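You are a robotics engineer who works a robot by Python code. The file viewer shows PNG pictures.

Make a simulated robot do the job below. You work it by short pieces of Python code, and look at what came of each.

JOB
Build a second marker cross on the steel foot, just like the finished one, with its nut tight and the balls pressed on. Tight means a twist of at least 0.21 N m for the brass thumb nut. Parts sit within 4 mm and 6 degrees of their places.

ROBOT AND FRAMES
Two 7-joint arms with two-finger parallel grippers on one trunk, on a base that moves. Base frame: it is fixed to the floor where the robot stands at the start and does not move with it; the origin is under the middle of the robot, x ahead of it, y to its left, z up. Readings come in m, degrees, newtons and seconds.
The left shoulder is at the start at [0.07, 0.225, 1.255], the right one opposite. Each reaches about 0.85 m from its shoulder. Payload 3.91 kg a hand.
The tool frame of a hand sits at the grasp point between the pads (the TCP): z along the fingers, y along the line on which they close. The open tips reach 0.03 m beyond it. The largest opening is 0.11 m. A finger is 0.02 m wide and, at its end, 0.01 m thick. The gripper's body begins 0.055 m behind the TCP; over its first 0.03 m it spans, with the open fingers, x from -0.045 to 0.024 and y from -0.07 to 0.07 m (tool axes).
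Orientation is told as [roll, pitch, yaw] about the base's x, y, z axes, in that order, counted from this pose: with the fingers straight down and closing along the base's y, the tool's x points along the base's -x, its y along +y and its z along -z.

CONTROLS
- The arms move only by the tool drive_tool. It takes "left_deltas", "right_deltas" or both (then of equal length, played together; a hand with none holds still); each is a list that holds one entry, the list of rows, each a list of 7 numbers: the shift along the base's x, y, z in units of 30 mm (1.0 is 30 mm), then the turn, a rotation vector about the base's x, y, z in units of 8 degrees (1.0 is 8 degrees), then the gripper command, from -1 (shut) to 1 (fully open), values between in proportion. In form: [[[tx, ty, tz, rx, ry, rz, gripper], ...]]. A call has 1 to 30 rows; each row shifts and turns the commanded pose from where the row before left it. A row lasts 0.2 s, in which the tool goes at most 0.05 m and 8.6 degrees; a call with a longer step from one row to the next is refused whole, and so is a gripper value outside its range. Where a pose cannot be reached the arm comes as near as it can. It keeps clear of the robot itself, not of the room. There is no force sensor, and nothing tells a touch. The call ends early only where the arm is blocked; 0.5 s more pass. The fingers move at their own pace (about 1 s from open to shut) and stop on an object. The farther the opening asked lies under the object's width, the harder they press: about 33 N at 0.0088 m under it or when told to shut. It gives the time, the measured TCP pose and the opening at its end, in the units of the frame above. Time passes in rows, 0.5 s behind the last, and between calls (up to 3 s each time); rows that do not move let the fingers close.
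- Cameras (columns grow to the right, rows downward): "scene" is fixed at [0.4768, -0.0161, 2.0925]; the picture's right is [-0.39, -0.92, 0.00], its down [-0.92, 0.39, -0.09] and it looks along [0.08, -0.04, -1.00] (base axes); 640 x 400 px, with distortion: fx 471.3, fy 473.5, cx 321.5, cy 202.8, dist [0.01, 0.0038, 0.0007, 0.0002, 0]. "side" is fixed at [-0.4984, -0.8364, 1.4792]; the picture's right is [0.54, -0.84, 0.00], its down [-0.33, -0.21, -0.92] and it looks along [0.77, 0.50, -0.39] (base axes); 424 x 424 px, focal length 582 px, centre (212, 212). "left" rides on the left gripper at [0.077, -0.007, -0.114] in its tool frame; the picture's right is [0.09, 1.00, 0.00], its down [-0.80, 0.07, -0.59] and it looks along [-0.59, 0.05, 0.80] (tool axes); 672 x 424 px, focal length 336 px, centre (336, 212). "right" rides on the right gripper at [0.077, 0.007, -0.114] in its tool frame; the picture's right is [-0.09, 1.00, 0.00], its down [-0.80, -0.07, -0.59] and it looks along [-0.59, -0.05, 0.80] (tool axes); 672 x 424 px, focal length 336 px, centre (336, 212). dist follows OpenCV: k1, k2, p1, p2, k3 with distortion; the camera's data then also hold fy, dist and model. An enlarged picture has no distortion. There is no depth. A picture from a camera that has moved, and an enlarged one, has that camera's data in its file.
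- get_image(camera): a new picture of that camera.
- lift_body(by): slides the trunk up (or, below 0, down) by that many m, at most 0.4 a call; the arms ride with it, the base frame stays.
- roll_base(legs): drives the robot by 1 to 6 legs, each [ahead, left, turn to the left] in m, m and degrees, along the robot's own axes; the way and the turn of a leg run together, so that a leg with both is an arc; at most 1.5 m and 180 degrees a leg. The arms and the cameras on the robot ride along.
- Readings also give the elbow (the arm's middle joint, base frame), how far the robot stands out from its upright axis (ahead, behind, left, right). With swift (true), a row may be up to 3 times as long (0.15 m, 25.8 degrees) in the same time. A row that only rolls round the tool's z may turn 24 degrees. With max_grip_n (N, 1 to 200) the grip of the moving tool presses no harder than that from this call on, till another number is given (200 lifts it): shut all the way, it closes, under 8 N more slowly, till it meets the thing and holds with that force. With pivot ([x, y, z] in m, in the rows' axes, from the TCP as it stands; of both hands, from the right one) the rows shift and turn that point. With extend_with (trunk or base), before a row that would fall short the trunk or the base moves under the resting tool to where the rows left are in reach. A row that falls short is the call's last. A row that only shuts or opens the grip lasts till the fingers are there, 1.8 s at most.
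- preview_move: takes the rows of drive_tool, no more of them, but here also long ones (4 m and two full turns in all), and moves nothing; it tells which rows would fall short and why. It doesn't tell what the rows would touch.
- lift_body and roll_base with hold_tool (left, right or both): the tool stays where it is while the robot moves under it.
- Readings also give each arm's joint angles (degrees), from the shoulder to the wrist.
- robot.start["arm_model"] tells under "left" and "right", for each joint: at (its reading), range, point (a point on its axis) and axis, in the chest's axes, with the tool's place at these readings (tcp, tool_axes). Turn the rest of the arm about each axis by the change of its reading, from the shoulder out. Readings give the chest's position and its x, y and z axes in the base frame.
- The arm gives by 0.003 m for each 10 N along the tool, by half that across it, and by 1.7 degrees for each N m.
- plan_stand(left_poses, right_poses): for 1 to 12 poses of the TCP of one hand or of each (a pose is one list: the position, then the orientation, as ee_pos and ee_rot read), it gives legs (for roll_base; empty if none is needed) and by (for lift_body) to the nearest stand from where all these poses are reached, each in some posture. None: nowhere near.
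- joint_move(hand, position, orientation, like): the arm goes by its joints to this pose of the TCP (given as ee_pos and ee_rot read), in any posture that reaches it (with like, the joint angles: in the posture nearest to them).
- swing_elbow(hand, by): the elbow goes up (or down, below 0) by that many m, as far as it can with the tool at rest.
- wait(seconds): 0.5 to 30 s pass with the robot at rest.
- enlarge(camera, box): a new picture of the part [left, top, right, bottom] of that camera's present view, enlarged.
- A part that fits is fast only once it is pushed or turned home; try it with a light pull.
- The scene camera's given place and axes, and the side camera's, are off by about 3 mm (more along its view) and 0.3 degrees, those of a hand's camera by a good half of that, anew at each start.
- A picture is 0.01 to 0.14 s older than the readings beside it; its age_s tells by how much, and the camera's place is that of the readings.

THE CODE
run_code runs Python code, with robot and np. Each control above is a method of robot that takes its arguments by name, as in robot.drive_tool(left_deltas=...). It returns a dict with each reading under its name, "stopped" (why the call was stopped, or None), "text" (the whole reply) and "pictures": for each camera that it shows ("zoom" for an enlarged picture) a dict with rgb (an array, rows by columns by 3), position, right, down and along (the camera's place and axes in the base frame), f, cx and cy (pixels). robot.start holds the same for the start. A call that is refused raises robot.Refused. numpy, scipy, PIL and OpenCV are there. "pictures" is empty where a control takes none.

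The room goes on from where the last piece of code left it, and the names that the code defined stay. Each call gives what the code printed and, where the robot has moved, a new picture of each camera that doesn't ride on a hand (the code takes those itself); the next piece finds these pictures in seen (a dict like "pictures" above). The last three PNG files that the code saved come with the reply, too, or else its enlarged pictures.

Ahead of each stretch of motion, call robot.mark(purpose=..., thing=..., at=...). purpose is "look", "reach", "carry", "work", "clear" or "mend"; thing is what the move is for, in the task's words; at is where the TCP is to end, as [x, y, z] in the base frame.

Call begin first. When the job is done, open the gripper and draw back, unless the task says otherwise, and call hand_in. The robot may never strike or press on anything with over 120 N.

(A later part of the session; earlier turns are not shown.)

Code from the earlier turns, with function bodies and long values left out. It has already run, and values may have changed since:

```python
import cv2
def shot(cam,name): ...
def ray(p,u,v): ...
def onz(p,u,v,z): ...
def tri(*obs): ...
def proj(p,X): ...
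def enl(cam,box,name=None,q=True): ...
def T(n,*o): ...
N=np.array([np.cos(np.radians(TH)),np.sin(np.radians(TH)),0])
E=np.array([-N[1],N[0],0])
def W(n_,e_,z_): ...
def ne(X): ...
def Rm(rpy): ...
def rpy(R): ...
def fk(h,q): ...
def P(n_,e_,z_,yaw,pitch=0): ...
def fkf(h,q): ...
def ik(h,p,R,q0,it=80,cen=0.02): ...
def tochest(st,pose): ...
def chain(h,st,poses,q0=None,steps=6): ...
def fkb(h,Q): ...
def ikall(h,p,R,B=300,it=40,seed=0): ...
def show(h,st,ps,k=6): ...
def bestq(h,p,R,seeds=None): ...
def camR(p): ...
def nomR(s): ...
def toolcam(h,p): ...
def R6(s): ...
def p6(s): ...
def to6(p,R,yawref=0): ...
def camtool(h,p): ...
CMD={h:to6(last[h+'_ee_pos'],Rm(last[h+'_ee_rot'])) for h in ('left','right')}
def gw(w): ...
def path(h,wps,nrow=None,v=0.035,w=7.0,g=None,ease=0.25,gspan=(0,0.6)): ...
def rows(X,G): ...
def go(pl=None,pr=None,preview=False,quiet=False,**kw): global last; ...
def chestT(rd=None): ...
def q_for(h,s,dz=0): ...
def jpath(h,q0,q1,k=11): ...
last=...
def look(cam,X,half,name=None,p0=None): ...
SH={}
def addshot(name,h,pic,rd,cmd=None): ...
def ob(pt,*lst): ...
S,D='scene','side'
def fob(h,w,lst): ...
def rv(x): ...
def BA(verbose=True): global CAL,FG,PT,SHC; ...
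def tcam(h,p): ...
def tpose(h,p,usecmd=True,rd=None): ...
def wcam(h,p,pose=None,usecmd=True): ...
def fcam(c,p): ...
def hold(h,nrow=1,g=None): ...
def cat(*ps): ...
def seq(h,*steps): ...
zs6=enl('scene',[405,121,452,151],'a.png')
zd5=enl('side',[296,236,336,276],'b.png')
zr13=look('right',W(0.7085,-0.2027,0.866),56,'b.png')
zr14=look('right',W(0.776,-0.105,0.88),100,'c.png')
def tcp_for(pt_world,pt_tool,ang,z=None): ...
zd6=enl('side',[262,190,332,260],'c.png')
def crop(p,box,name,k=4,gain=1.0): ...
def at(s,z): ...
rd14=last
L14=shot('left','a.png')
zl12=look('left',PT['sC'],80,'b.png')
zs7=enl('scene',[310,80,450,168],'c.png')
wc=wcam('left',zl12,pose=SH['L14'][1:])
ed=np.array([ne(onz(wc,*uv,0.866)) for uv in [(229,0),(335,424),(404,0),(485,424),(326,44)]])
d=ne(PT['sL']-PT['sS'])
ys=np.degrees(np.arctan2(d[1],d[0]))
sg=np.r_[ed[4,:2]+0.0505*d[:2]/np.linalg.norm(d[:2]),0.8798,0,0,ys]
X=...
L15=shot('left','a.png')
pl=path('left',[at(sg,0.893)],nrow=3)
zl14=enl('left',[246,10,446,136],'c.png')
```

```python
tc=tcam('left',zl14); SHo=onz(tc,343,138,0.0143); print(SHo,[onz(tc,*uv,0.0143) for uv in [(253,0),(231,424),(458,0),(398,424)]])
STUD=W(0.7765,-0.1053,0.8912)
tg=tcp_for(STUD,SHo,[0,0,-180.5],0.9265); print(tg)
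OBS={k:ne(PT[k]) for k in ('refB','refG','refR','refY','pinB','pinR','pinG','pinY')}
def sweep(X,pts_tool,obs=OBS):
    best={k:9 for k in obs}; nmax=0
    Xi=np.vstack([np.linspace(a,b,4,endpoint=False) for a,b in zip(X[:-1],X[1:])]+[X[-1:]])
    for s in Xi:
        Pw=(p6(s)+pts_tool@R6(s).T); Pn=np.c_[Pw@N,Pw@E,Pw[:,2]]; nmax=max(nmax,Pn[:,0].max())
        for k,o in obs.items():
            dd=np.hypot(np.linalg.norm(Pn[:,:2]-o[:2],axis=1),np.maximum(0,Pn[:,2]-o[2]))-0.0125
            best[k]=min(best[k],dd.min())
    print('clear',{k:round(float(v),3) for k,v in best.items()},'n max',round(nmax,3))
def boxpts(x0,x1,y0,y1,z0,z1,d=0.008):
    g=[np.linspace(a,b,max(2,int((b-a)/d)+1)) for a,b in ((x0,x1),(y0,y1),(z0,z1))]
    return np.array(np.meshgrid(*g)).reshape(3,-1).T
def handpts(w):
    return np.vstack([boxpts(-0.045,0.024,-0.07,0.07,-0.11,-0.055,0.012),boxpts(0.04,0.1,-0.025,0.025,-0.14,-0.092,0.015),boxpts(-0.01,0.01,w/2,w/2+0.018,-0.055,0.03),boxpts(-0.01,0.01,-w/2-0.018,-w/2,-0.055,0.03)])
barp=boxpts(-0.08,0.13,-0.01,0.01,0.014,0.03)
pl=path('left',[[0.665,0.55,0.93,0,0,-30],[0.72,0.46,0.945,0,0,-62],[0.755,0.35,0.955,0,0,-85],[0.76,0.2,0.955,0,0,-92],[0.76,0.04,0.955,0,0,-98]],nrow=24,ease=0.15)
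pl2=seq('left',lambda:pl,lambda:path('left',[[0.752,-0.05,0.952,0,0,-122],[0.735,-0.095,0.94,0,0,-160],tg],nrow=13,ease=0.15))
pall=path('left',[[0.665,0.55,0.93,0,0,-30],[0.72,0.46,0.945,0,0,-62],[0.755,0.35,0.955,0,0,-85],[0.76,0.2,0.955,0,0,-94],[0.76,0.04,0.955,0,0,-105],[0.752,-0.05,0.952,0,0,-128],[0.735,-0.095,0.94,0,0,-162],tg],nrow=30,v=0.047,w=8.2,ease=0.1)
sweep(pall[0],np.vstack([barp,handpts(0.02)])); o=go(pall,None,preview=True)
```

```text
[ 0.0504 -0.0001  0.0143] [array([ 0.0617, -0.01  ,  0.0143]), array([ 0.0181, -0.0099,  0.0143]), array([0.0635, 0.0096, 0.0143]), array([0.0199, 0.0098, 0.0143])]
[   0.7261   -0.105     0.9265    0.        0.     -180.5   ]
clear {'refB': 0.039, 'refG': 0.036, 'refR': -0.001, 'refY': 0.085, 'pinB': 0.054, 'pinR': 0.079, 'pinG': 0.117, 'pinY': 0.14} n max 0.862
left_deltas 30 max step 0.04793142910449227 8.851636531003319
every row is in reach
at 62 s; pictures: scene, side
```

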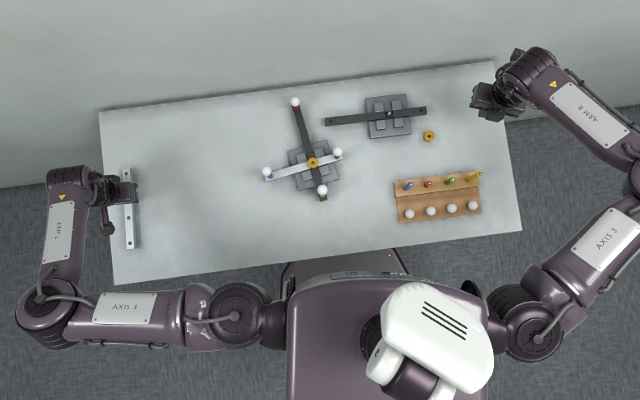

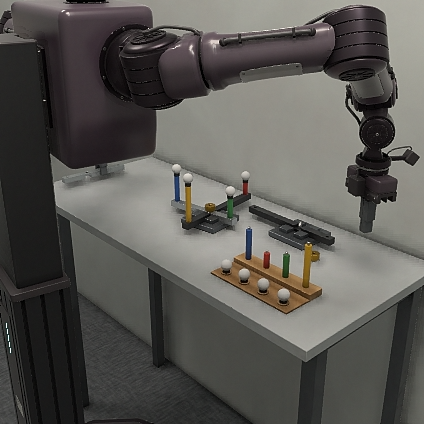

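```python
pall=path('left',[[0.665,0.55,0.935,0,0,-32],[0.715,0.46,0.965,0,0,-63],[0.745,0.35,0.99,0,0,-85],[0.75,0.2,0.995,0,0,-94],[0.75,0.04,0.995,0,0,-104],[0.742,-0.05,0.985,0,0,-126],[0.731,-0.095,0.958,0,0,-160],tg],nrow=36,v=0.04,w=7.5,ease=0.12)
sweep(pall[0],np.vstack([barp,handpts(0.02)]))
def split(p,k): return (p[0][:k+1],p[1][:k]),(p[0][k:],p[1][k:])
pa,pb=split(pall,30); print(pa[0][-1])
A=np.array(rows(*pall)); print(np.linalg.norm(A[:,:3],axis=1).max()*.03,np.linalg.norm(A[:,3:6],axis=1).max()*8)
o=go(pa,None,preview=True)
```

```text
clear {'refB': 0.056, 'refG': 0.028, 'refR': 0.023, 'refY': 0.09, 'pinB': 0.054, 'pinR': 0.077, 'pinG': 0.116, 'pinY': 0.14} n max 0.858
[   0.7327   -0.0903    0.9641    0.        0.     -154.0162]
0.038431025183401246 7.812216813060381
left_deltas 30 max step 0.038431025183401246 7.812216813060381
every row is in reach
at 62 s; pictures: scene, side
```

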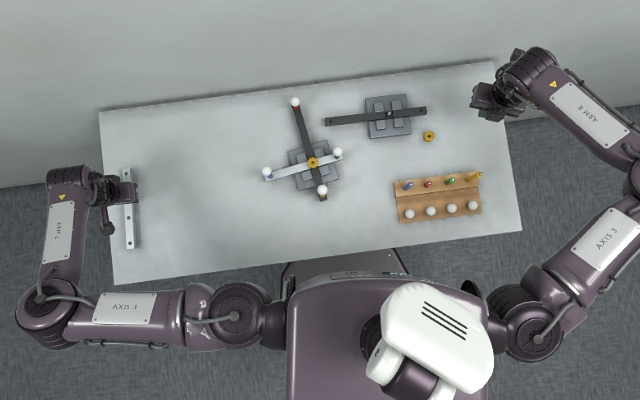

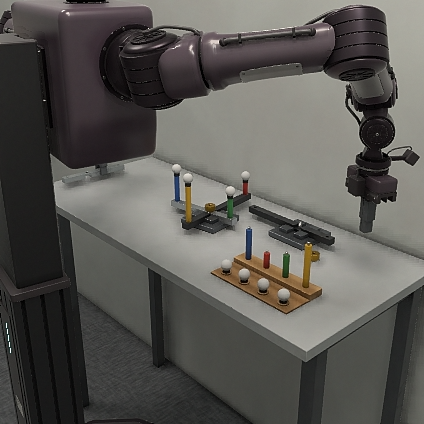

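```python
robot.mark(purpose='carry',thing='silver bar',at=list(p6(tg)))
o=go(pa,None)
if not o['stopped'] and o['left_gripper_width']>0.015: go(pb,None)
L16=shot('left','a.png'); print(to6(*camtool('left',L16),-180))
zl15=enl('left',[246,10,446,136],'b.png'); zl16=enl('left',[292,8,404,79],'c.png')
```

```text
left t 68.7 cmd [   0.7327   -0.0903    0.9641    0.        0.     -154.0162] read-cmd mm [-1.   0.2  1.9] deg [ 0.27  0.13 -0.08] w 0.0194 q [95.9, -5.3, -118.7, 72.1, -63.8, 14.2, 23.8]
left t 70.1 cmd [   0.7261   -0.105     0.9265    0.        0.     -180.5   ] read-cmd mm [-1.1  1.6  0.6] deg [0.3 0.3 0.1] w 0.0194 q [92.8, -10.7, -124.7, 66.8, -58.1, 15.7, -0.7]
[   0.725    -0.104     0.9264    0.2476    0.2971 -180.4841]
at 70 s; pictures: scene, side, a.png, b.png, c.png
```

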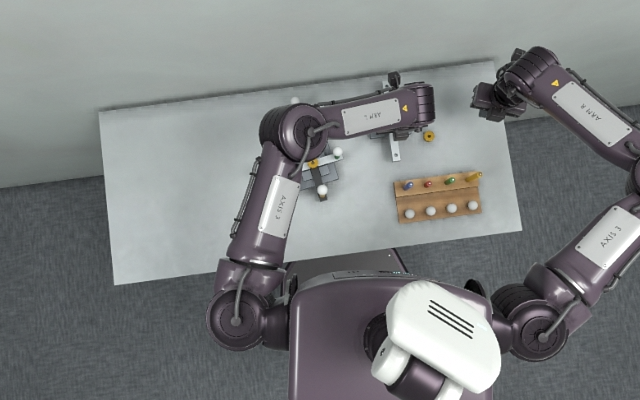

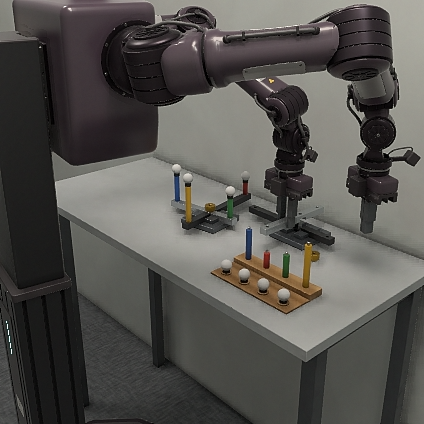

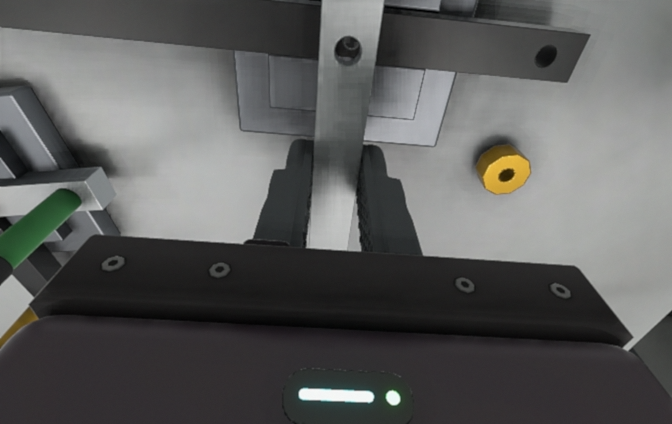

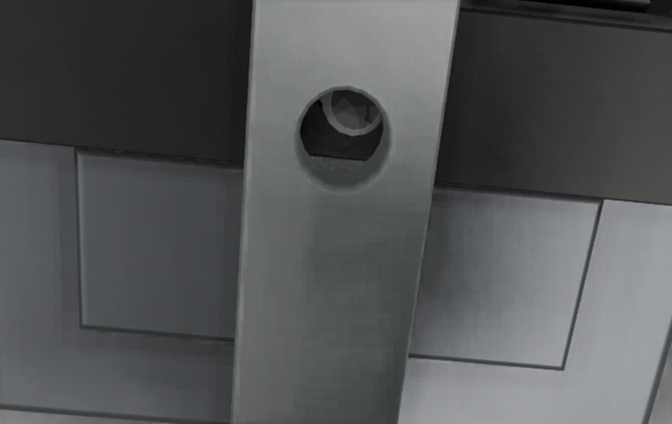

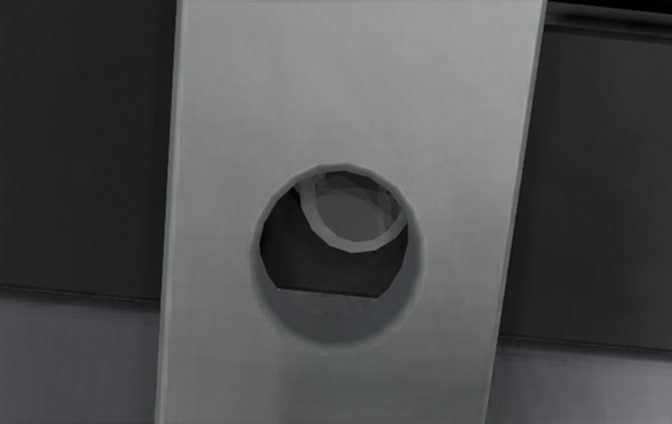

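```python
tc=tcam('left',zl16); s_=onz(tc,358,197,0.0354); h_=onz(tc,338,256,0.0143); print(s_,h_)
tc=tcam('left',zl15); B=np.array([onz(tc,*uv,0.0506) for uv in [(76,148),(80,326),(603,201),(565,369)]]); print(B,B[:,1].mean())
tc=tcam('left',L16); K=np.array([onz(tc,*uv,0.0451) for uv in [(0,28),(568,82),(545.5,56)]]); print(K, np.degrees(np.arctan2((K[1]-K[0])[0],(K[1]-K[0])[1])))
print([onz(tc,*uv,0.0615) for uv in [(240,130),(435,146)]])
pose=tpose('left',L16); print(to6(*pose,-180))
print('stud',ne(pose[0]+pose[1]@s_),'hole',ne(pose[0]+pose[1]@h_),'yellow hole',ne(pose[0]+pose[1]@K[2]))
```

```text
[0.0502 0.002  0.0354] [ 0.0504 -0.      0.0143]
[[ 0.0392 -0.0334  0.0506]
 [ 0.0153 -0.0336  0.0506]
 [ 0.0389  0.0379  0.0506]
 [ 0.0151  0.038   0.0506]] 0.002218173257866385
[[ 0.0405 -0.1428  0.0451]
 [ 0.0406  0.1017  0.0451]
 [ 0.0502  0.0866  0.0451]] 0.011850042858369577
[array([-0.0029, -0.0519,  0.0615]), array([-0.0028,  0.0561,  0.0615])]
[   0.7254   -0.1041    0.9267    0.1833    0.1983 -180.4617]
stud [ 0.7754 -0.1064  0.8911] hole [ 0.7758 -0.1045  0.9122] yellow hole [ 0.7747 -0.191   0.8811]
at 70 s; pictures: none, as the robot has not moved
```

```python
t0=CMD['left']+[-0.0001,-0.0021,0,0,0,0]
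robot.mark(purpose='carry',thing='silver bar',at=list(p6(at(t0,0.8945))))
pl=seq('left',lambda:path('left',[at(t0,0.924)],nrow=2),lambda:path('left',[at(t0,0.8945)],nrow=9,ease=0.2))
go(pl,None); L17=shot('left','a.png'); print(to6(*camtool('left',L17),-180))
zl17=enl('left',[246,10,446,136],'b.png'); zd8=enl('side',[262,190,332,260],'c.png')
```

```text
left t 72.5 cmd [   0.726    -0.1071    0.8945    0.        0.     -180.5   ] read-cmd mm [0.5 1.5 6.5] deg [-0.  -0.4  0.1] w 0.0194 q [86.2, -10.7, -121.5, 61.4, -60.6, 10.4, -5.8]
[   0.726    -0.1072    0.9011   -0.0935   -0.2576 -180.4945]
at 73 s; pictures: scene, side, a.png, b.png, c.png
```

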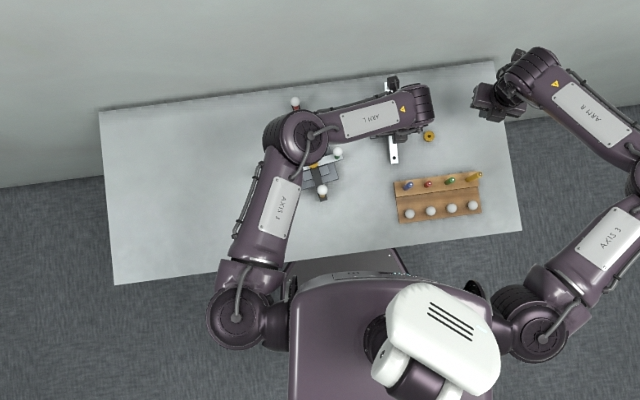

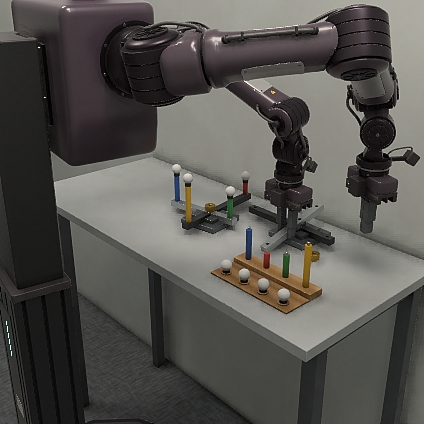

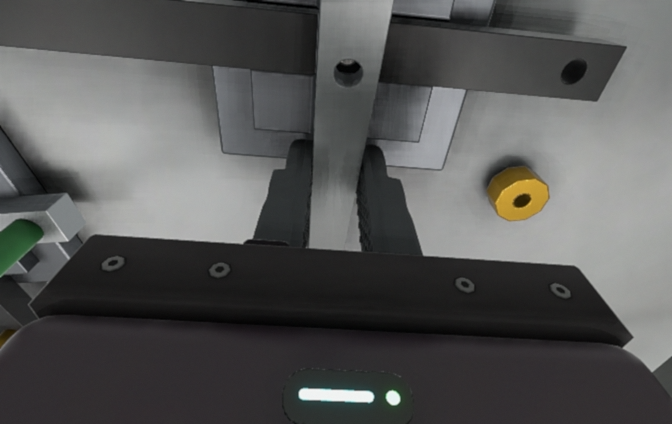

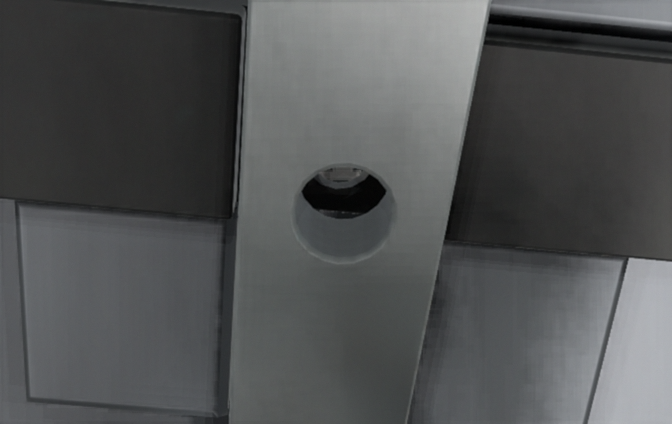

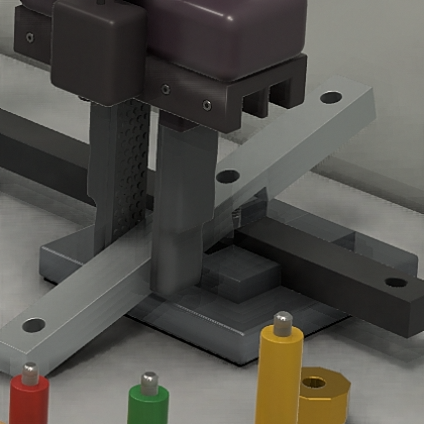

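```python
def one(p,u,v,e0):
    o,d=ray(p,u,v); return o+d*(e0-o@E)/(d@E)
sd=fcam('side',zd8)
H3=np.array([ne(one(sd,*uv,-0.1056)) for uv in [(330,97),(228,176),(34,325)]]); print(H3)
d=H3[0]-H3[2]; print('tilt',np.degrees(np.arctan2(d[2],d[0])),np.linalg.norm(d))
print('foot corner',ne(onz(sd,246,333,0.865)),ne(onz(fcam('side',zd6),246,333,0.865)))
pose=tpose('left',L17,usecmd=False); print(to6(*pose,-180))
wc=wcam('left',zl17,pose=pose)
print('centre hole',ne(tri((wc,345,213),(sd,228,176))[0]),tri((wc,345,213),(sd,228,176))[1])
zd9=enl('side',[245,200,315,270],'a.png')
X=np.array([CMD['left'],[0.726,-0.106,0.915,0,8,-180.5],[0.726,-0.106,0.93,0,18,-180.5],[0.726,-0.106,0.895,0,18,-180.5]])
print(R6(X[-1])@[0,0,1]@N)
o=go((X,-np.ones(3)),None,preview=True)
```

```text
[[ 0.8365 -0.1056  0.9165]
 [ 0.7737 -0.1056  0.8995]
 [ 0.6615 -0.1056  0.8696]]
tilt 14.996898103888586 0.18123232516993187
foot corner [ 0.7244 -0.1592  0.865 ] [ 0.7244 -0.1592  0.865 ]
[   0.7262   -0.1064    0.901    -0.0482   -0.3288 -180.4473]
centre hole [ 0.7725 -0.1068  0.9002] [0.2, 0.2]
-0.3090169943749474
left_deltas 3 max step 0.03500000000000003 10.0
every row is in reach
at 73 s; pictures: scene, side, a.png
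```

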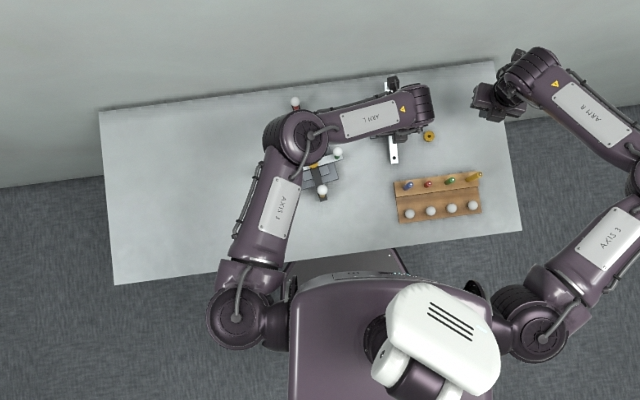

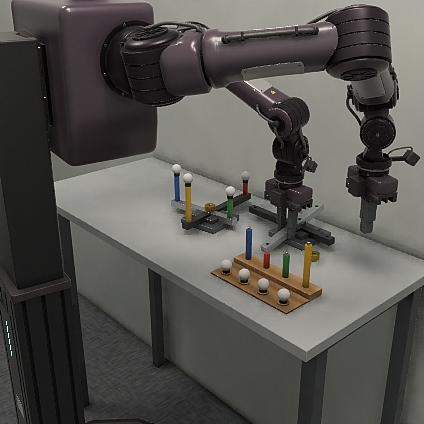

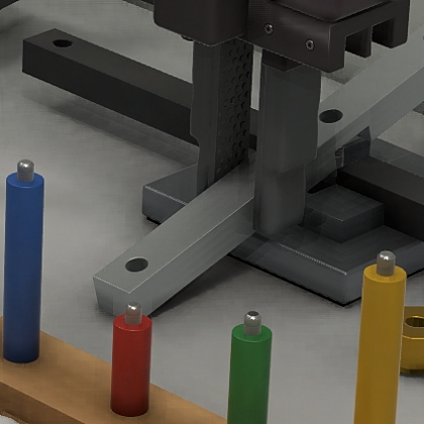

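```python
SHo2=pose[1].T@(W(0.7728,-0.1066,0.9001)-pose[0]); SHo2[1]=0; print(SHo2)
wps=[tcp_for(W(0.773,-0.1066,0.903),SHo2,[0,1,-180.5]),tcp_for(W(0.7745,-0.1064,0.907),SHo2,[0,8,-180.5]),tcp_for(W(0.7762,-0.106,0.9045),SHo2,[0,15.2,-180.5])]
print(np.array(wps))
robot.mark(purpose='mend',thing='silver bar',at=list(p6(wps[-1])))
pl=path('left',wps,nrow=9,v=0.006,w=4); sweep(pl[0],handpts(0.02))
go(pl,None); L18=shot('left','a.png'); print(to6(*camtool('left',L18),-180))
zl18=enl('left',[292,36,404,107],'b.png'); zd10=enl('side',[255,192,335,272],'c.png')
```

```text
[0.0465 0.     0.0012]
[[   0.7265   -0.1062    0.905     0.        1.     -180.5   ]
 [   0.7286   -0.106     0.9147    0.        8.     -180.5   ]
 [   0.7316   -0.1056    0.9179    0.       15.2    -180.5   ]]
clear {'refB': 0.248, 'refG': 0.068, 'refR': 0.168, 'refY': 0.149, 'pinB': 0.089, 'pinR': 0.097, 'pinG': 0.105, 'pinY': 0.137} n max 0.865
left t 75.1 cmd [   0.7316   -0.1056    0.9179    0.       15.2    -180.5   ] read-cmd mm [-0.9  0.6 -0.1] deg [ 0.24 -0.2  -0.04] w 0.0194 q [84.9, -16.4, -124.3, 43.3, -67.4, 33.7, -18.0]
[   0.7306   -0.1039    0.9187    0.2063   15.1136 -180.5396]
at 75 s; pictures: scene, side, a.png, b.png, c.png
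```

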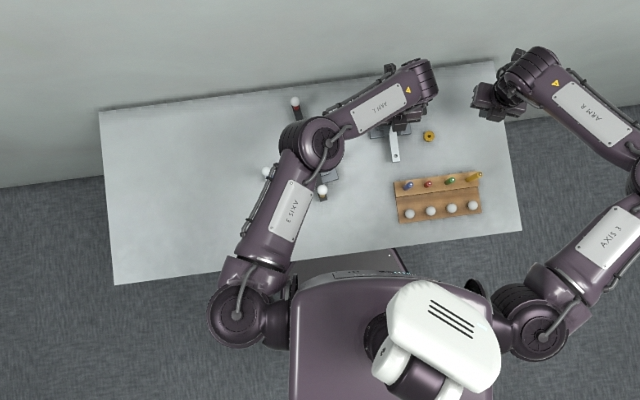

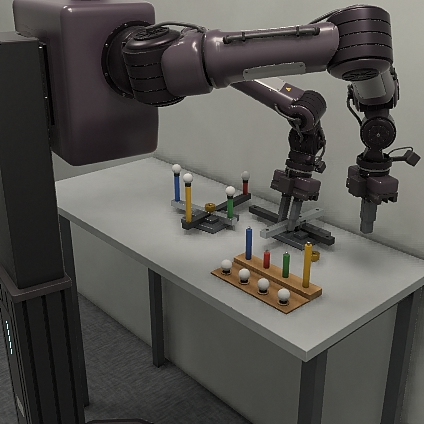

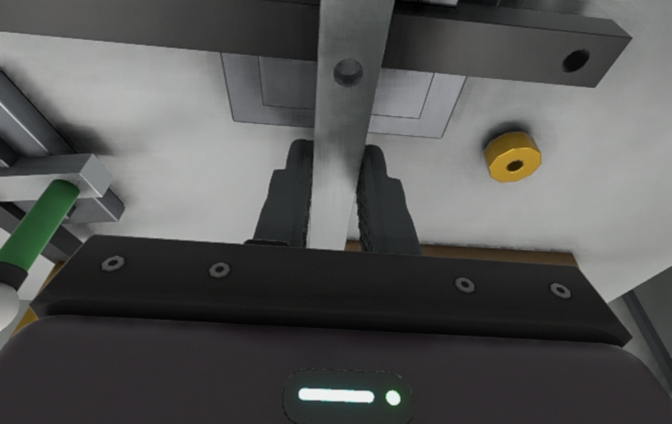

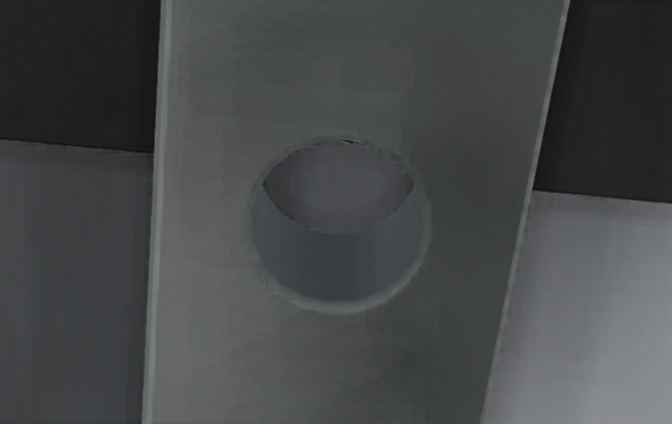

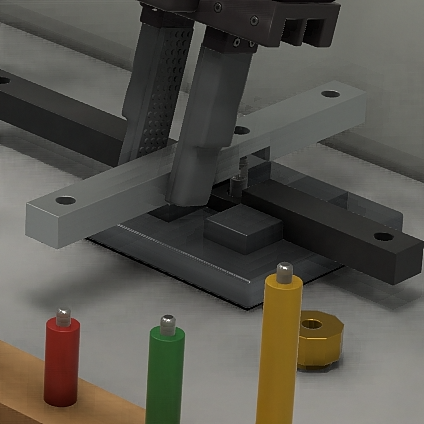

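```python
R18=shot('right',None) if False else robot.get_image(camera='right')['pictures']['right']
zr15=enl('right',[0,110,150,205],'a.png'); zd11=enl('side',[288,210,312,234],'b.png'); zl19=enl('left',[210,10,480,150],'c.png')
```

```text
at 75 s; pictures: a.png, b.png, c.png
```

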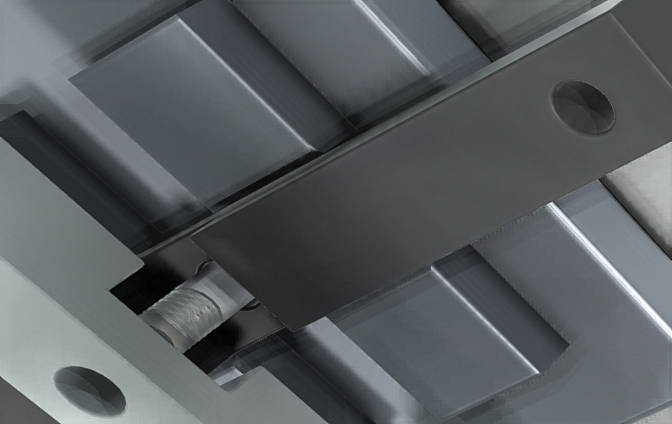

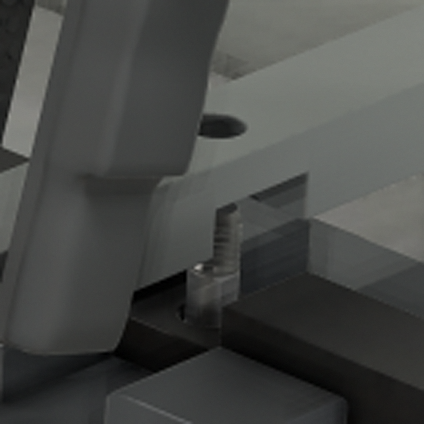

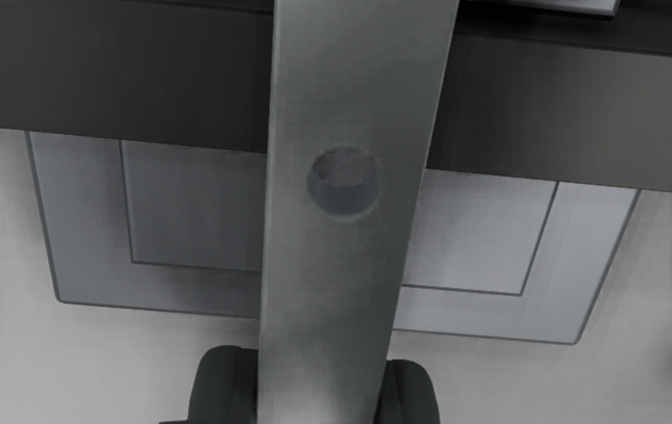

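```python
rc=wcam('right',zr15); print('cam',ne(rc['position']))
for uv in [(190,237),(292,331),(583,107)]: print('black',ne(onz(rc,*uv,0.8815)))
for uv in [(109,289),(222,388),(144,265),(260,367)]: print('silver face',ne(one(rc,*uv,-0.1148)))
print('silver hole',ne(one(rc,90,391,-0.1048)))
for uv in [(147,310),(187,349),(198,281),(241,313)]: print('stud edge',ne(one(rc,*uv,-0.1056)))
pose=tpose('left',L18); wc=wcam('left',zl19,pose=pose); print(to6(*pose,-180))
B=np.array([ne(onz(wc,*uv,0.876)) for uv in [(121,141),(132,262),(558,182),(522,295)]]); print(B,B[:,1].mean())
print('plate',[ne(onz(wc,*uv,0.865)) for uv in [(58,302),(577,345)]])
print('black edge',[ne(onz(wc,*uv,0.8815)) for uv in [(0,128),(672,191)]])
print('hole',ne(onz(wc,345,182,0.9047)), [ne(onz(wc,*uv,0.9047)) for uv in [(275,0),(258,350),(459,0),(387,360)]])
sd=fcam('side',zd10); H3=np.array([ne(one(sd,*uv,-0.1048)) for uv in [(330,93),(241,130),(65,200)]]); print(H3); d=H3[0]-H3[2]; print('tilt',np.degrees(np.arctan2(d[2],d[0])))
```

```text
cam [ 0.8012 -0.3554  1.099 ]
black [ 0.7861 -0.1145  0.8815]
black [ 0.7666 -0.114   0.8815]
black [ 0.7756 -0.1888  0.8815]
silver face [ 0.7866 -0.1148  0.899 ]
silver face [ 0.7667 -0.1148  0.8995]
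silver face [ 0.7866 -0.1148  0.8916]
silver face [ 0.7656 -0.1148  0.8918]
silver hole [ 0.7763 -0.1048  0.9068]
stud edge [ 0.7807 -0.1056  0.8898]
stud edge [ 0.7729 -0.1056  0.8905]
stud edge [ 0.7798 -0.1056  0.8791]
stud edge [ 0.7723 -0.1056  0.8782]
[   0.731    -0.1048    0.9181    0.148    15.104  -180.5281]
[[ 0.7632 -0.0707  0.876 ]
 [ 0.7409 -0.0704  0.876 ]
 [ 0.7626 -0.1419  0.876 ]
 [ 0.7404 -0.142   0.876 ]] -0.1062297288058954
plate [array([ 0.7223, -0.0519,  0.865 ]), array([ 0.7215, -0.1605,  0.865 ])]
black edge [array([ 0.7665, -0.0537,  0.8815]), array([ 0.7656, -0.1583,  0.8815])]
hole [ 0.7753 -0.1054  0.9047] [array([ 0.7956, -0.0955,  0.9047]), array([ 0.7467, -0.0949,  0.9047]), array([ 0.7973, -0.1155,  0.9047]), array([ 0.7467, -0.115 ,  0.9047])]
[[ 0.8418 -0.1048  0.9052]
 [ 0.7773 -0.1048  0.9049]
 [ 0.6593 -0.1048  0.906 ]]
tilt -0.27434862608704286
at 75 s; pictures: none, as the robot has not moved
```

```python
t0=CMD['left']+[0,-0.0009,-0.004,0,0,0]
robot.mark(purpose='mend',thing='silver bar',at=list(p6(at(t0,0.894))))
go(path('left',[t0],nrow=3),None)
L19=robot.get_image(camera='left')['pictures']['left']
zr16=enl('right',[0,130,112,201],'a.png'); zl20=enl('left',[210,10,480,150],'b.png')
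pose=tpose('left',L19); print(to6(*pose,-180),zr16['f'],zr16['cx'],zr16['cy'])
```

```text
left t 76.0 cmd [   0.7316   -0.1065    0.9139    0.       15.2    -180.5   ] read-cmd mm [-0.4  2.3  1.2] deg [ 0.24 -0.2  -0.04] w 0.0194 q [84.2, -16.9, -125.0, 42.2, -67.1, 34.0, -18.3]
[   0.7314   -0.1051    0.9143    0.166    15.1007 -180.5136] 2005.7 2006.5 489.7
at 76 s; pictures: scene, side, a.png, b.png
```

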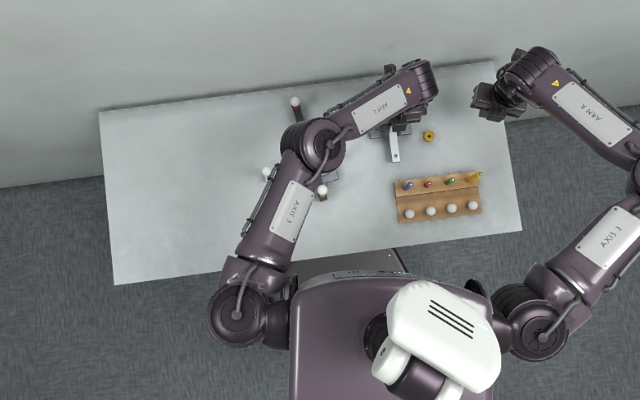

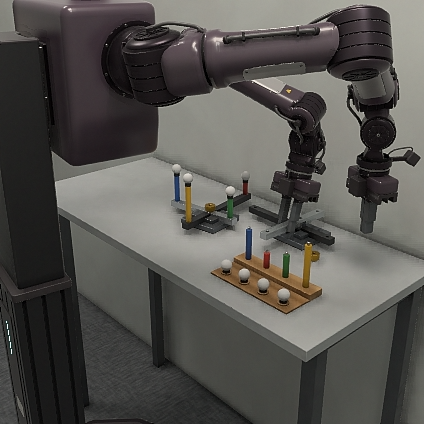

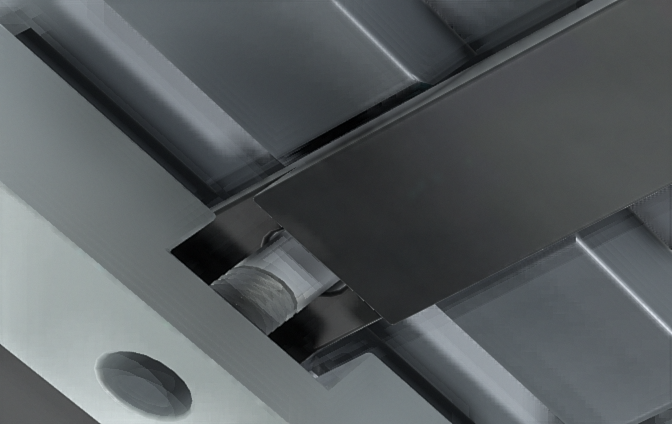

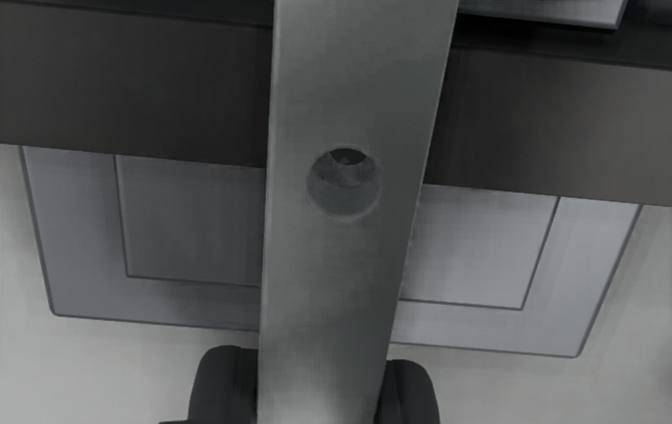

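```python
rc=wcam('right',zr16)
for uv in [(254,197),(391,324)]: print('black',ne(onz(rc,*uv,0.8815)))
for uv in [(169,251),(329,390),(216,215),(370,351)]: print('silver face',ne(one(rc,*uv,-0.1140)))
print('silver hole',ne(one(rc,144,386,-0.1040)))
for uv in [(209,285),(268,335),(283,229),(340,279)]: print('stud edge',ne(one(rc,*uv,-0.1040)))
wc=wcam('left',zl20,pose=pose)
B=np.array([ne(onz(wc,*uv,0.876)) for uv in [(115,155),(127,276),(560,197),(523,309)]]); print(B,B[:,1].mean())
print('plate',[ne(onz(wc,*uv,0.865)) for uv in [(52,315),(579,358)]])
print('black edge',[ne(onz(wc,*uv,0.8815)) for uv in [(0,143),(672,206)]])
print('hole',ne(onz(wc,344.5,183,0.9012)), [ne(onz(wc,*uv,0.9012)) for uv in [(274,0),(258,350),(459,0),(387,360)]])
```

```text
black [ 0.7862 -0.1145  0.8815]
black [ 0.7665 -0.114   0.8815]
silver face [ 0.7866 -0.114   0.8947]
silver face [ 0.7653 -0.114   0.8949]
silver face [ 0.7869 -0.114   0.8866]
silver face [ 0.7657 -0.114   0.8867]
silver hole [ 0.7763 -0.104   0.9025]
stud edge [ 0.7807 -0.104   0.8862]
stud edge [ 0.7727 -0.104   0.8862]
stud edge [ 0.7809 -0.104   0.8727]
stud edge [ 0.7727 -0.104   0.8726]
[[ 0.7633 -0.0706  0.876 ]
 [ 0.741  -0.0703  0.876 ]
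 [ 0.7627 -0.1419  0.876 ]
 [ 0.7407 -0.1419  0.876 ]] -0.10620397441971385
plate [array([ 0.7224, -0.0517,  0.865 ]), array([ 0.7217, -0.1605,  0.865 ])]
black edge [array([ 0.7666, -0.0549,  0.8815]), array([ 0.7658, -0.1578,  0.8815])]
hole [ 0.7759 -0.1055  0.9012] [array([ 0.7962, -0.0957,  0.9012]), array([ 0.7475, -0.0951,  0.9012]), array([ 0.7979, -0.1157,  0.9012]), array([ 0.7475, -0.1152,  0.9012])]
at 76 s; pictures: none, as the robot has not moved
```

```python
def gray(p): return cv2.GaussianBlur(p['rgb'].astype(np.float32).mean(2),(0,0),1.2)
def track(p0,p1,u,v,r=22,s=40):
    g0,g1=gray(p0),gray(p1); u0,v0=int(round(u)),int(round(v)); H,Wd=g0.shape
    x0,x1,y0,y1=max(0,u0-r),min(Wd,u0+r+1),max(0,v0-r),min(H,v0+r+1)
    X0,X1,Y0,Y1=max(0,x0-s),min(Wd,x1+s),max(0,y0-s),min(H,y1+s)
    m=cv2.matchTemplate(g1[Y0:Y1,X0:X1],g0[y0:y1,x0:x1],cv2.TM_CCOEFF_NORMED); j,i=np.unravel_index(m.argmax(),m.shape)
    def sp(a,b,c): return 0.5*(a-c)/(a-2*b+c) if a-2*b+c<0 else 0
    di=sp(*m[j,i-1:i+2]) if 0<i<m.shape[1]-1 else 0; dj=sp(*m[j-1:j+2,i]) if 0<j<m.shape[0]-1 else 0
    return u+X0+i+di-x0,v+Y0+j+dj-y0,float(m.max())
def pic(cam): return robot.get_image(camera=cam)['pictures'][cam]
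def silver_state(prev,uvs,tag='b.png'):
    p=enl('left',[210,10,480,150],tag); pose=tpose('left',p); wc=wcam('left',p,pose=pose)
    new=[track(prev,p,*uv)[:2] for uv in uvs]
    B=np.array([ne(onz(wc,*uv,z)) for uv,z in zip(new[:4],(0.876,0.876,0.865,0.865))])
    hz=(pose[0]+pose[1]@SHo2)[2]; h=ne(onz(wc,*new[4],hz))
    print('uv',np.round(new,1).tolist()); print('blocks mid',B[:2].mean(0),'plate mid',B[2:].mean(0),'hole',h,'de',h[1]-B[:,1].mean())
    return p,new
UV=[(127,276),(523,309),(52,315),(579,358),(344.5,183)]
go(path('left',[CMD['left']+[0.0002,-0.001,-0.0008,0,0,0]],nrow=2),None)
zl21,UV=silver_state(zl20,UV); zr17=enl('right',[0,130,112,201],'a.png')
```

```text
left t 76.6 cmd [   0.7318   -0.1075    0.9131    0.       15.2    -180.5   ] read-cmd mm [0.5 0.9 0.6] deg [ 0.24 -0.2  -0.04] w 0.0194 q [84.1, -17.3, -125.2, 41.7, -67.1, 34.3, -18.3]
uv [[122.2, 278.4], [519.0, 311.4], [47.7, 317.2], [575.5, 359.9], [342.5, 185.6]]
blocks mid [ 0.7406 -0.1071  0.876 ] plate mid [ 0.7218 -0.107   0.865 ] hole [ 0.7756 -0.1071  0.9008] de 5.4173093880505174e-06
at 77 s; pictures: scene, side, b.png, a.png
```

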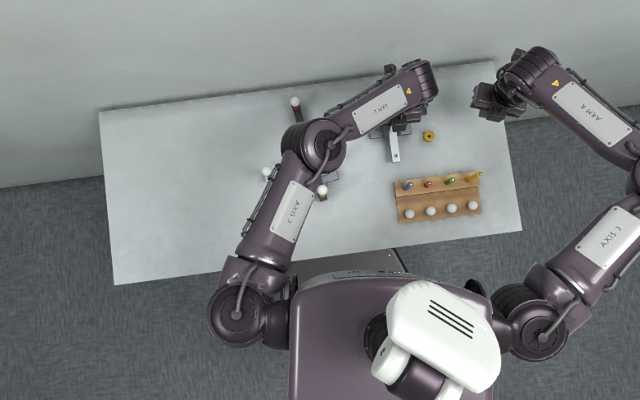

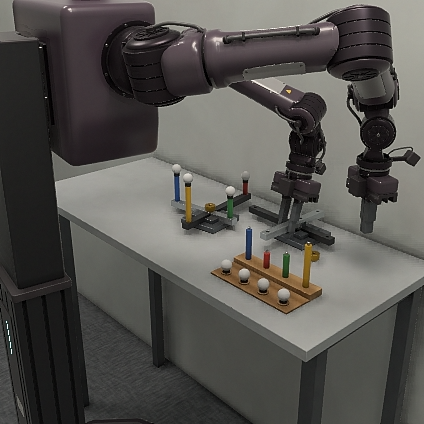

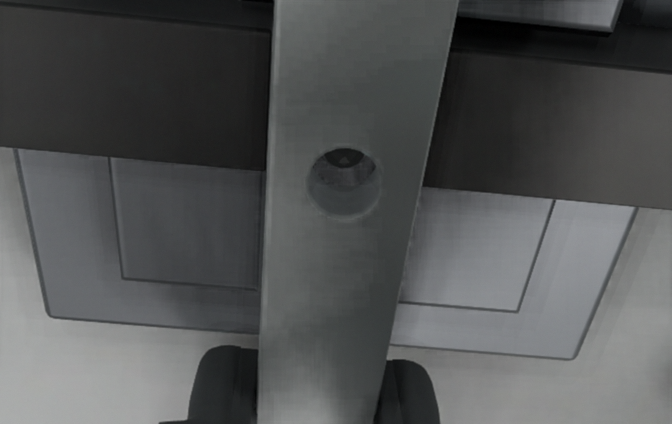

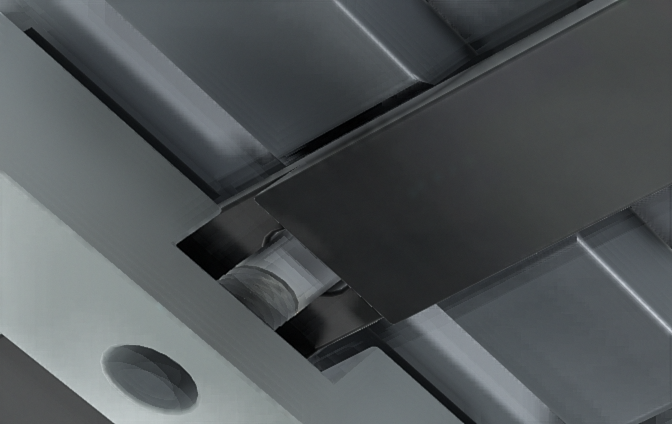

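```python
go(path('left',[CMD['left']+[0,0.0001,-0.0045,0,0,0]],nrow=4),None)
zl22,UV=silver_state(zl21,UV); zr18=enl('right',[0,130,112,201],'a.png')
```

```text
left t 77.7 cmd [   0.7318   -0.1074    0.9086    0.       15.2    -180.5   ] read-cmd mm [-1.8  2.1 -1. ] deg [ 0.24 -0.2  -0.04] w 0.0194 q [83.4, -17.5, -125.6, 41.1, -66.7, 34.1, -18.4]
uv [[117.7, 292.8], [524.2, 326.3], [42.7, 330.9], [581.3, 373.7], [343.0, 208.4]]
blocks mid [ 0.741  -0.1063  0.876 ] plate mid [ 0.7222 -0.1063  0.865 ] hole [ 0.7716 -0.1066  0.895 ] de -0.00029229534800395696
at 78 s; pictures: scene, side, b.png, a.png
```

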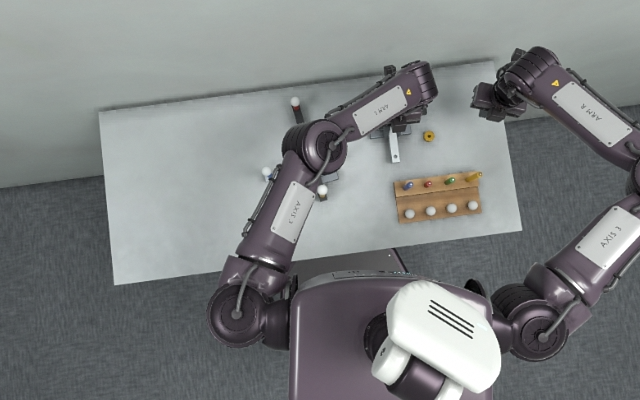

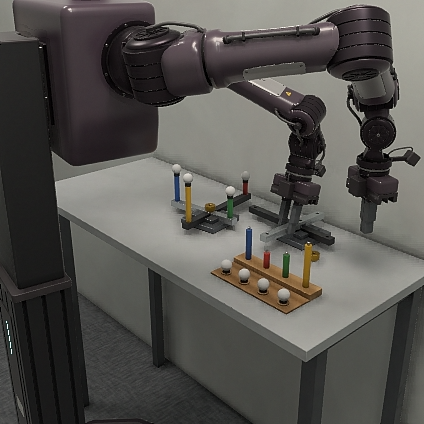

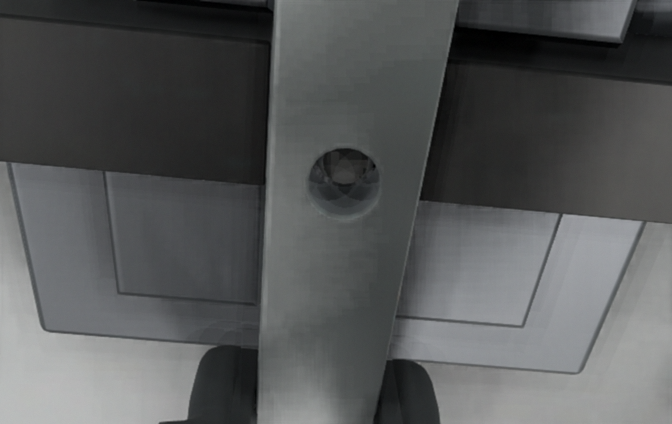

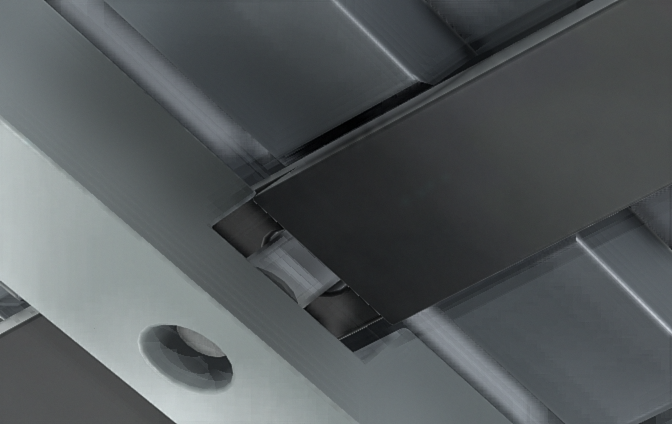

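```python
go(path('left',[CMD['left']+[0,0.0001,-0.008,0,0,0]],nrow=5),None)
zl23=enl('left',[210,10,480,150],'b.png'); zr19=enl('right',[0,130,112,201],'a.png'); print(to6(*tpose('left',zl23,False),-180))
```

```text
left t 79.0 cmd [   0.7318   -0.1073    0.9006    0.       15.2    -180.5   ] read-cmd mm [0.3 2.9 1.6] deg [ 0.24 -0.1  -0.04] w 0.0194 q [82.3, -18.3, -126.8, 39.3, -66.1, 34.8, -18.8]
[   0.7317   -0.1051    0.9019    0.2436   15.058  -180.5416]
at 79 s; pictures: scene, side, b.png, a.png
```

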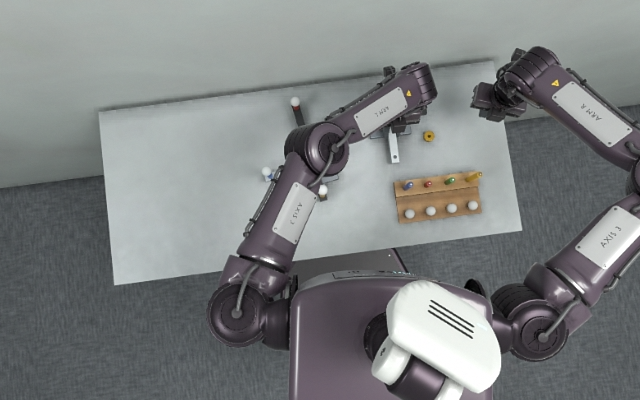

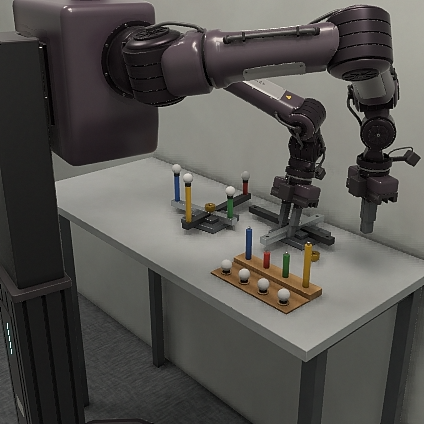

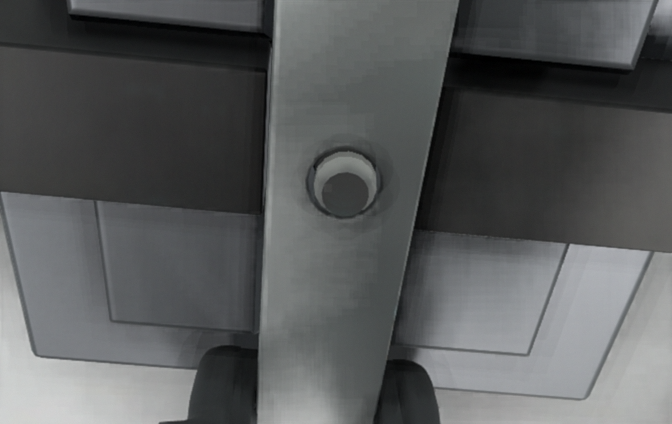

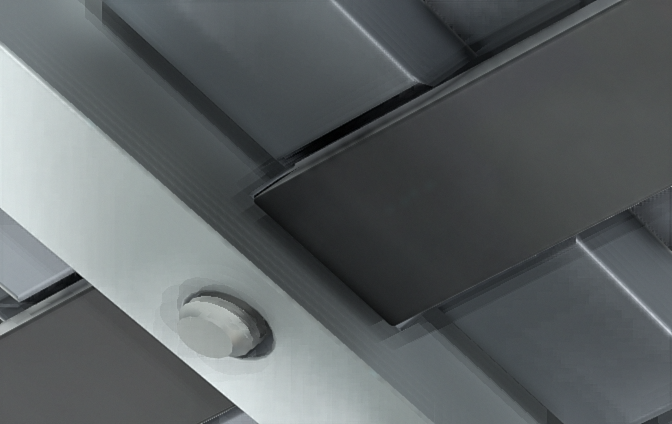

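```python
go(path('left',[CMD['left']+[0,0,-0.0055,0,0,0]],nrow=4),None)
zl24=enl('left',[210,10,480,150],'b.png'); print(to6(*tpose('left',zl24,False),-180))
robot.mark(purpose='clear',thing='silver bar',at=list(p6(CMD['left'])))
go(hold('left',1,gw(0.036)),None)
zr20=enl('right',[0,130,112,201],'a.png'); zd12=enl('side',[255,192,335,272],'c.png')
```

```text
left t 80.0 cmd [   0.7318   -0.1073    0.8951    0.       15.2    -180.5   ] read-cmd mm [-0.1  1.8  2. ] deg [ 0.13 -0.2  -0.02] w 0.0194 q [81.7, -18.8, -127.5, 38.1, -65.7, 35.3, -19.1]
[   0.7315   -0.106     0.8977    0.1765   15.0486 -180.5156]
left t 80.9 cmd [   0.7318   -0.1073    0.8951    0.       15.2    -180.5   ] read-cmd mm [-0.3  2.7  2. ] deg [ 0.24 -0.2  -0.04] w 0.0359 q [81.6, -19.1, -127.9, 37.5, -65.8, 35.7, -19.3]
at 81 s; pictures: scene, side, b.png, a.png, c.png
```

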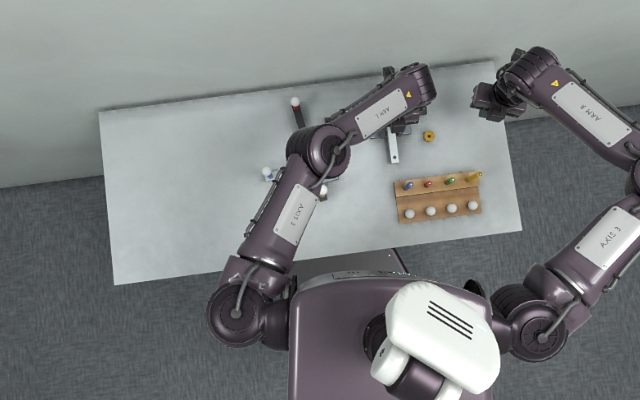

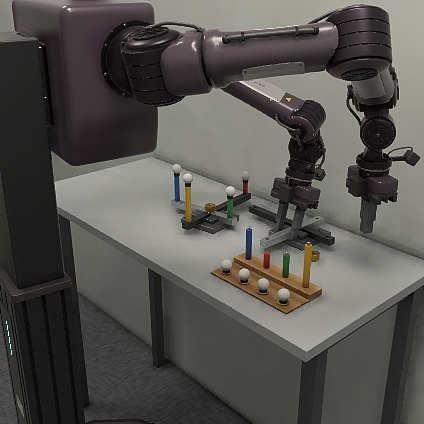

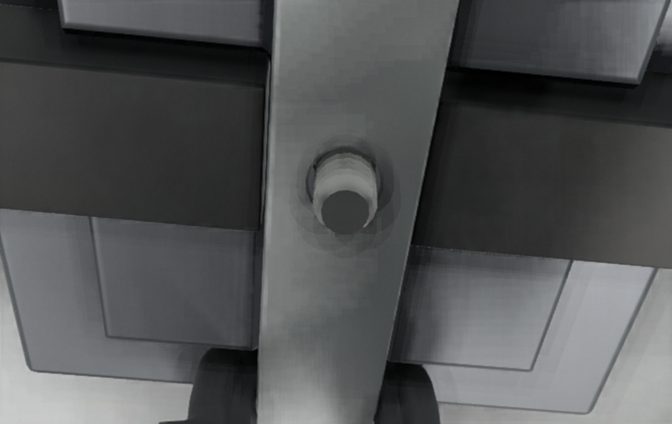

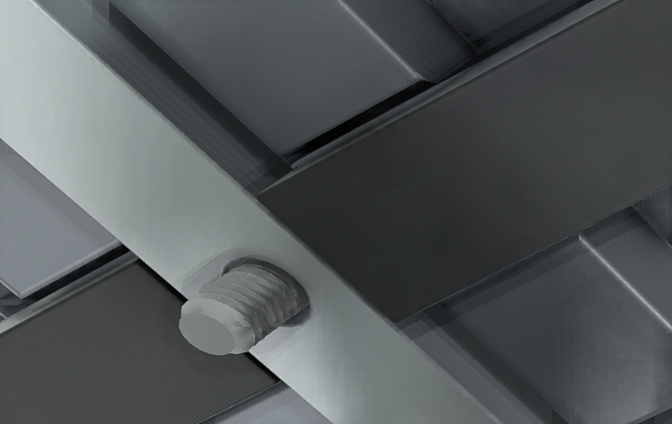

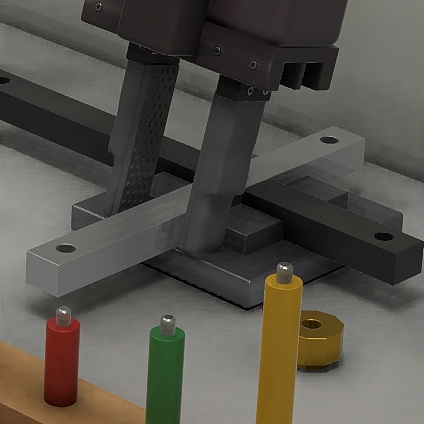

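```python
park=np.array([0.75,0.27,1.03,-40,0,-90.])
q,mg,pts=q_for('left',park); print(q.round(0),mg,pts[3:].round(2))
pl=path('left',[[0.736,-0.104,0.94,0,13,-178],[0.742,-0.03,1.01,-6,7,-155],[0.748,0.13,1.04,-24,2,-115],park],nrow=20,g=1.0,gspan=(0.25,0.7))
sweep(pl[0],handpts(0.11)); o=go(pl,None,preview=True)
cam=tcam('left',L16); t,R=p6(park),R6(park); cam=wcam('left',L16,pose=(t,R)); print(ne(cam['position']))
for X in [W(.776,-.106,.89),W(.841,-.106,.96),W(.661,-.106,.98),W(.776,-.19,1.0),W(.776,0.05,.88)]: print(proj(cam,X))
c13=wcam('right',zr13,pose=SH['R10'][1:]); ctr=ne(PT['nut2'])
cs=np.array([ne(onz(c13,u,v,0.866)) for u,v in [(242,173),(238,223),(273,273),(331,302),(391,299),(434,268),(441,219),(408,169),(349,138),(286,139)]])
print(cs.mean(0),ctr,np.degrees(np.arctan2(*(cs[:,:2]-cs[:,:2].mean(0)).T[::-1]))%36)
```

```text
[  97.   79. -114.  101.  -51.   32.   36.] 33.28007620572474 [[0.48 0.53 1.33]
 [0.73 0.41 1.24]
 [0.75 0.39 1.18]
 [0.75 0.36 1.13]]
clear {'refB': 0.025, 'refG': 0.02, 'refR': 0.068, 'refY': 0.081, 'pinB': 0.111, 'pinR': 0.121, 'pinG': 0.127, 'pinY': 0.153} n max 0.866
left_deltas 20 max step 0.03332977609371386 7.877790729896426
every row is in reach
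[0.7436 0.3985 1.068 ]
[341.1384 178.315 ]
[380.5089 224.3081]
[261.9783 229.0392]
[333.8398 253.4734]
[352.8767 125.1748]
[ 0.7084 -0.205   0.866 ] [ 0.7086 -0.2056  0.8667] [30.6873 29.4673 30.1598 30.1333 30.1253 31.0241 30.2237 30.0624 29.9094 29.5172]
at 81 s; pictures: scene, side
```

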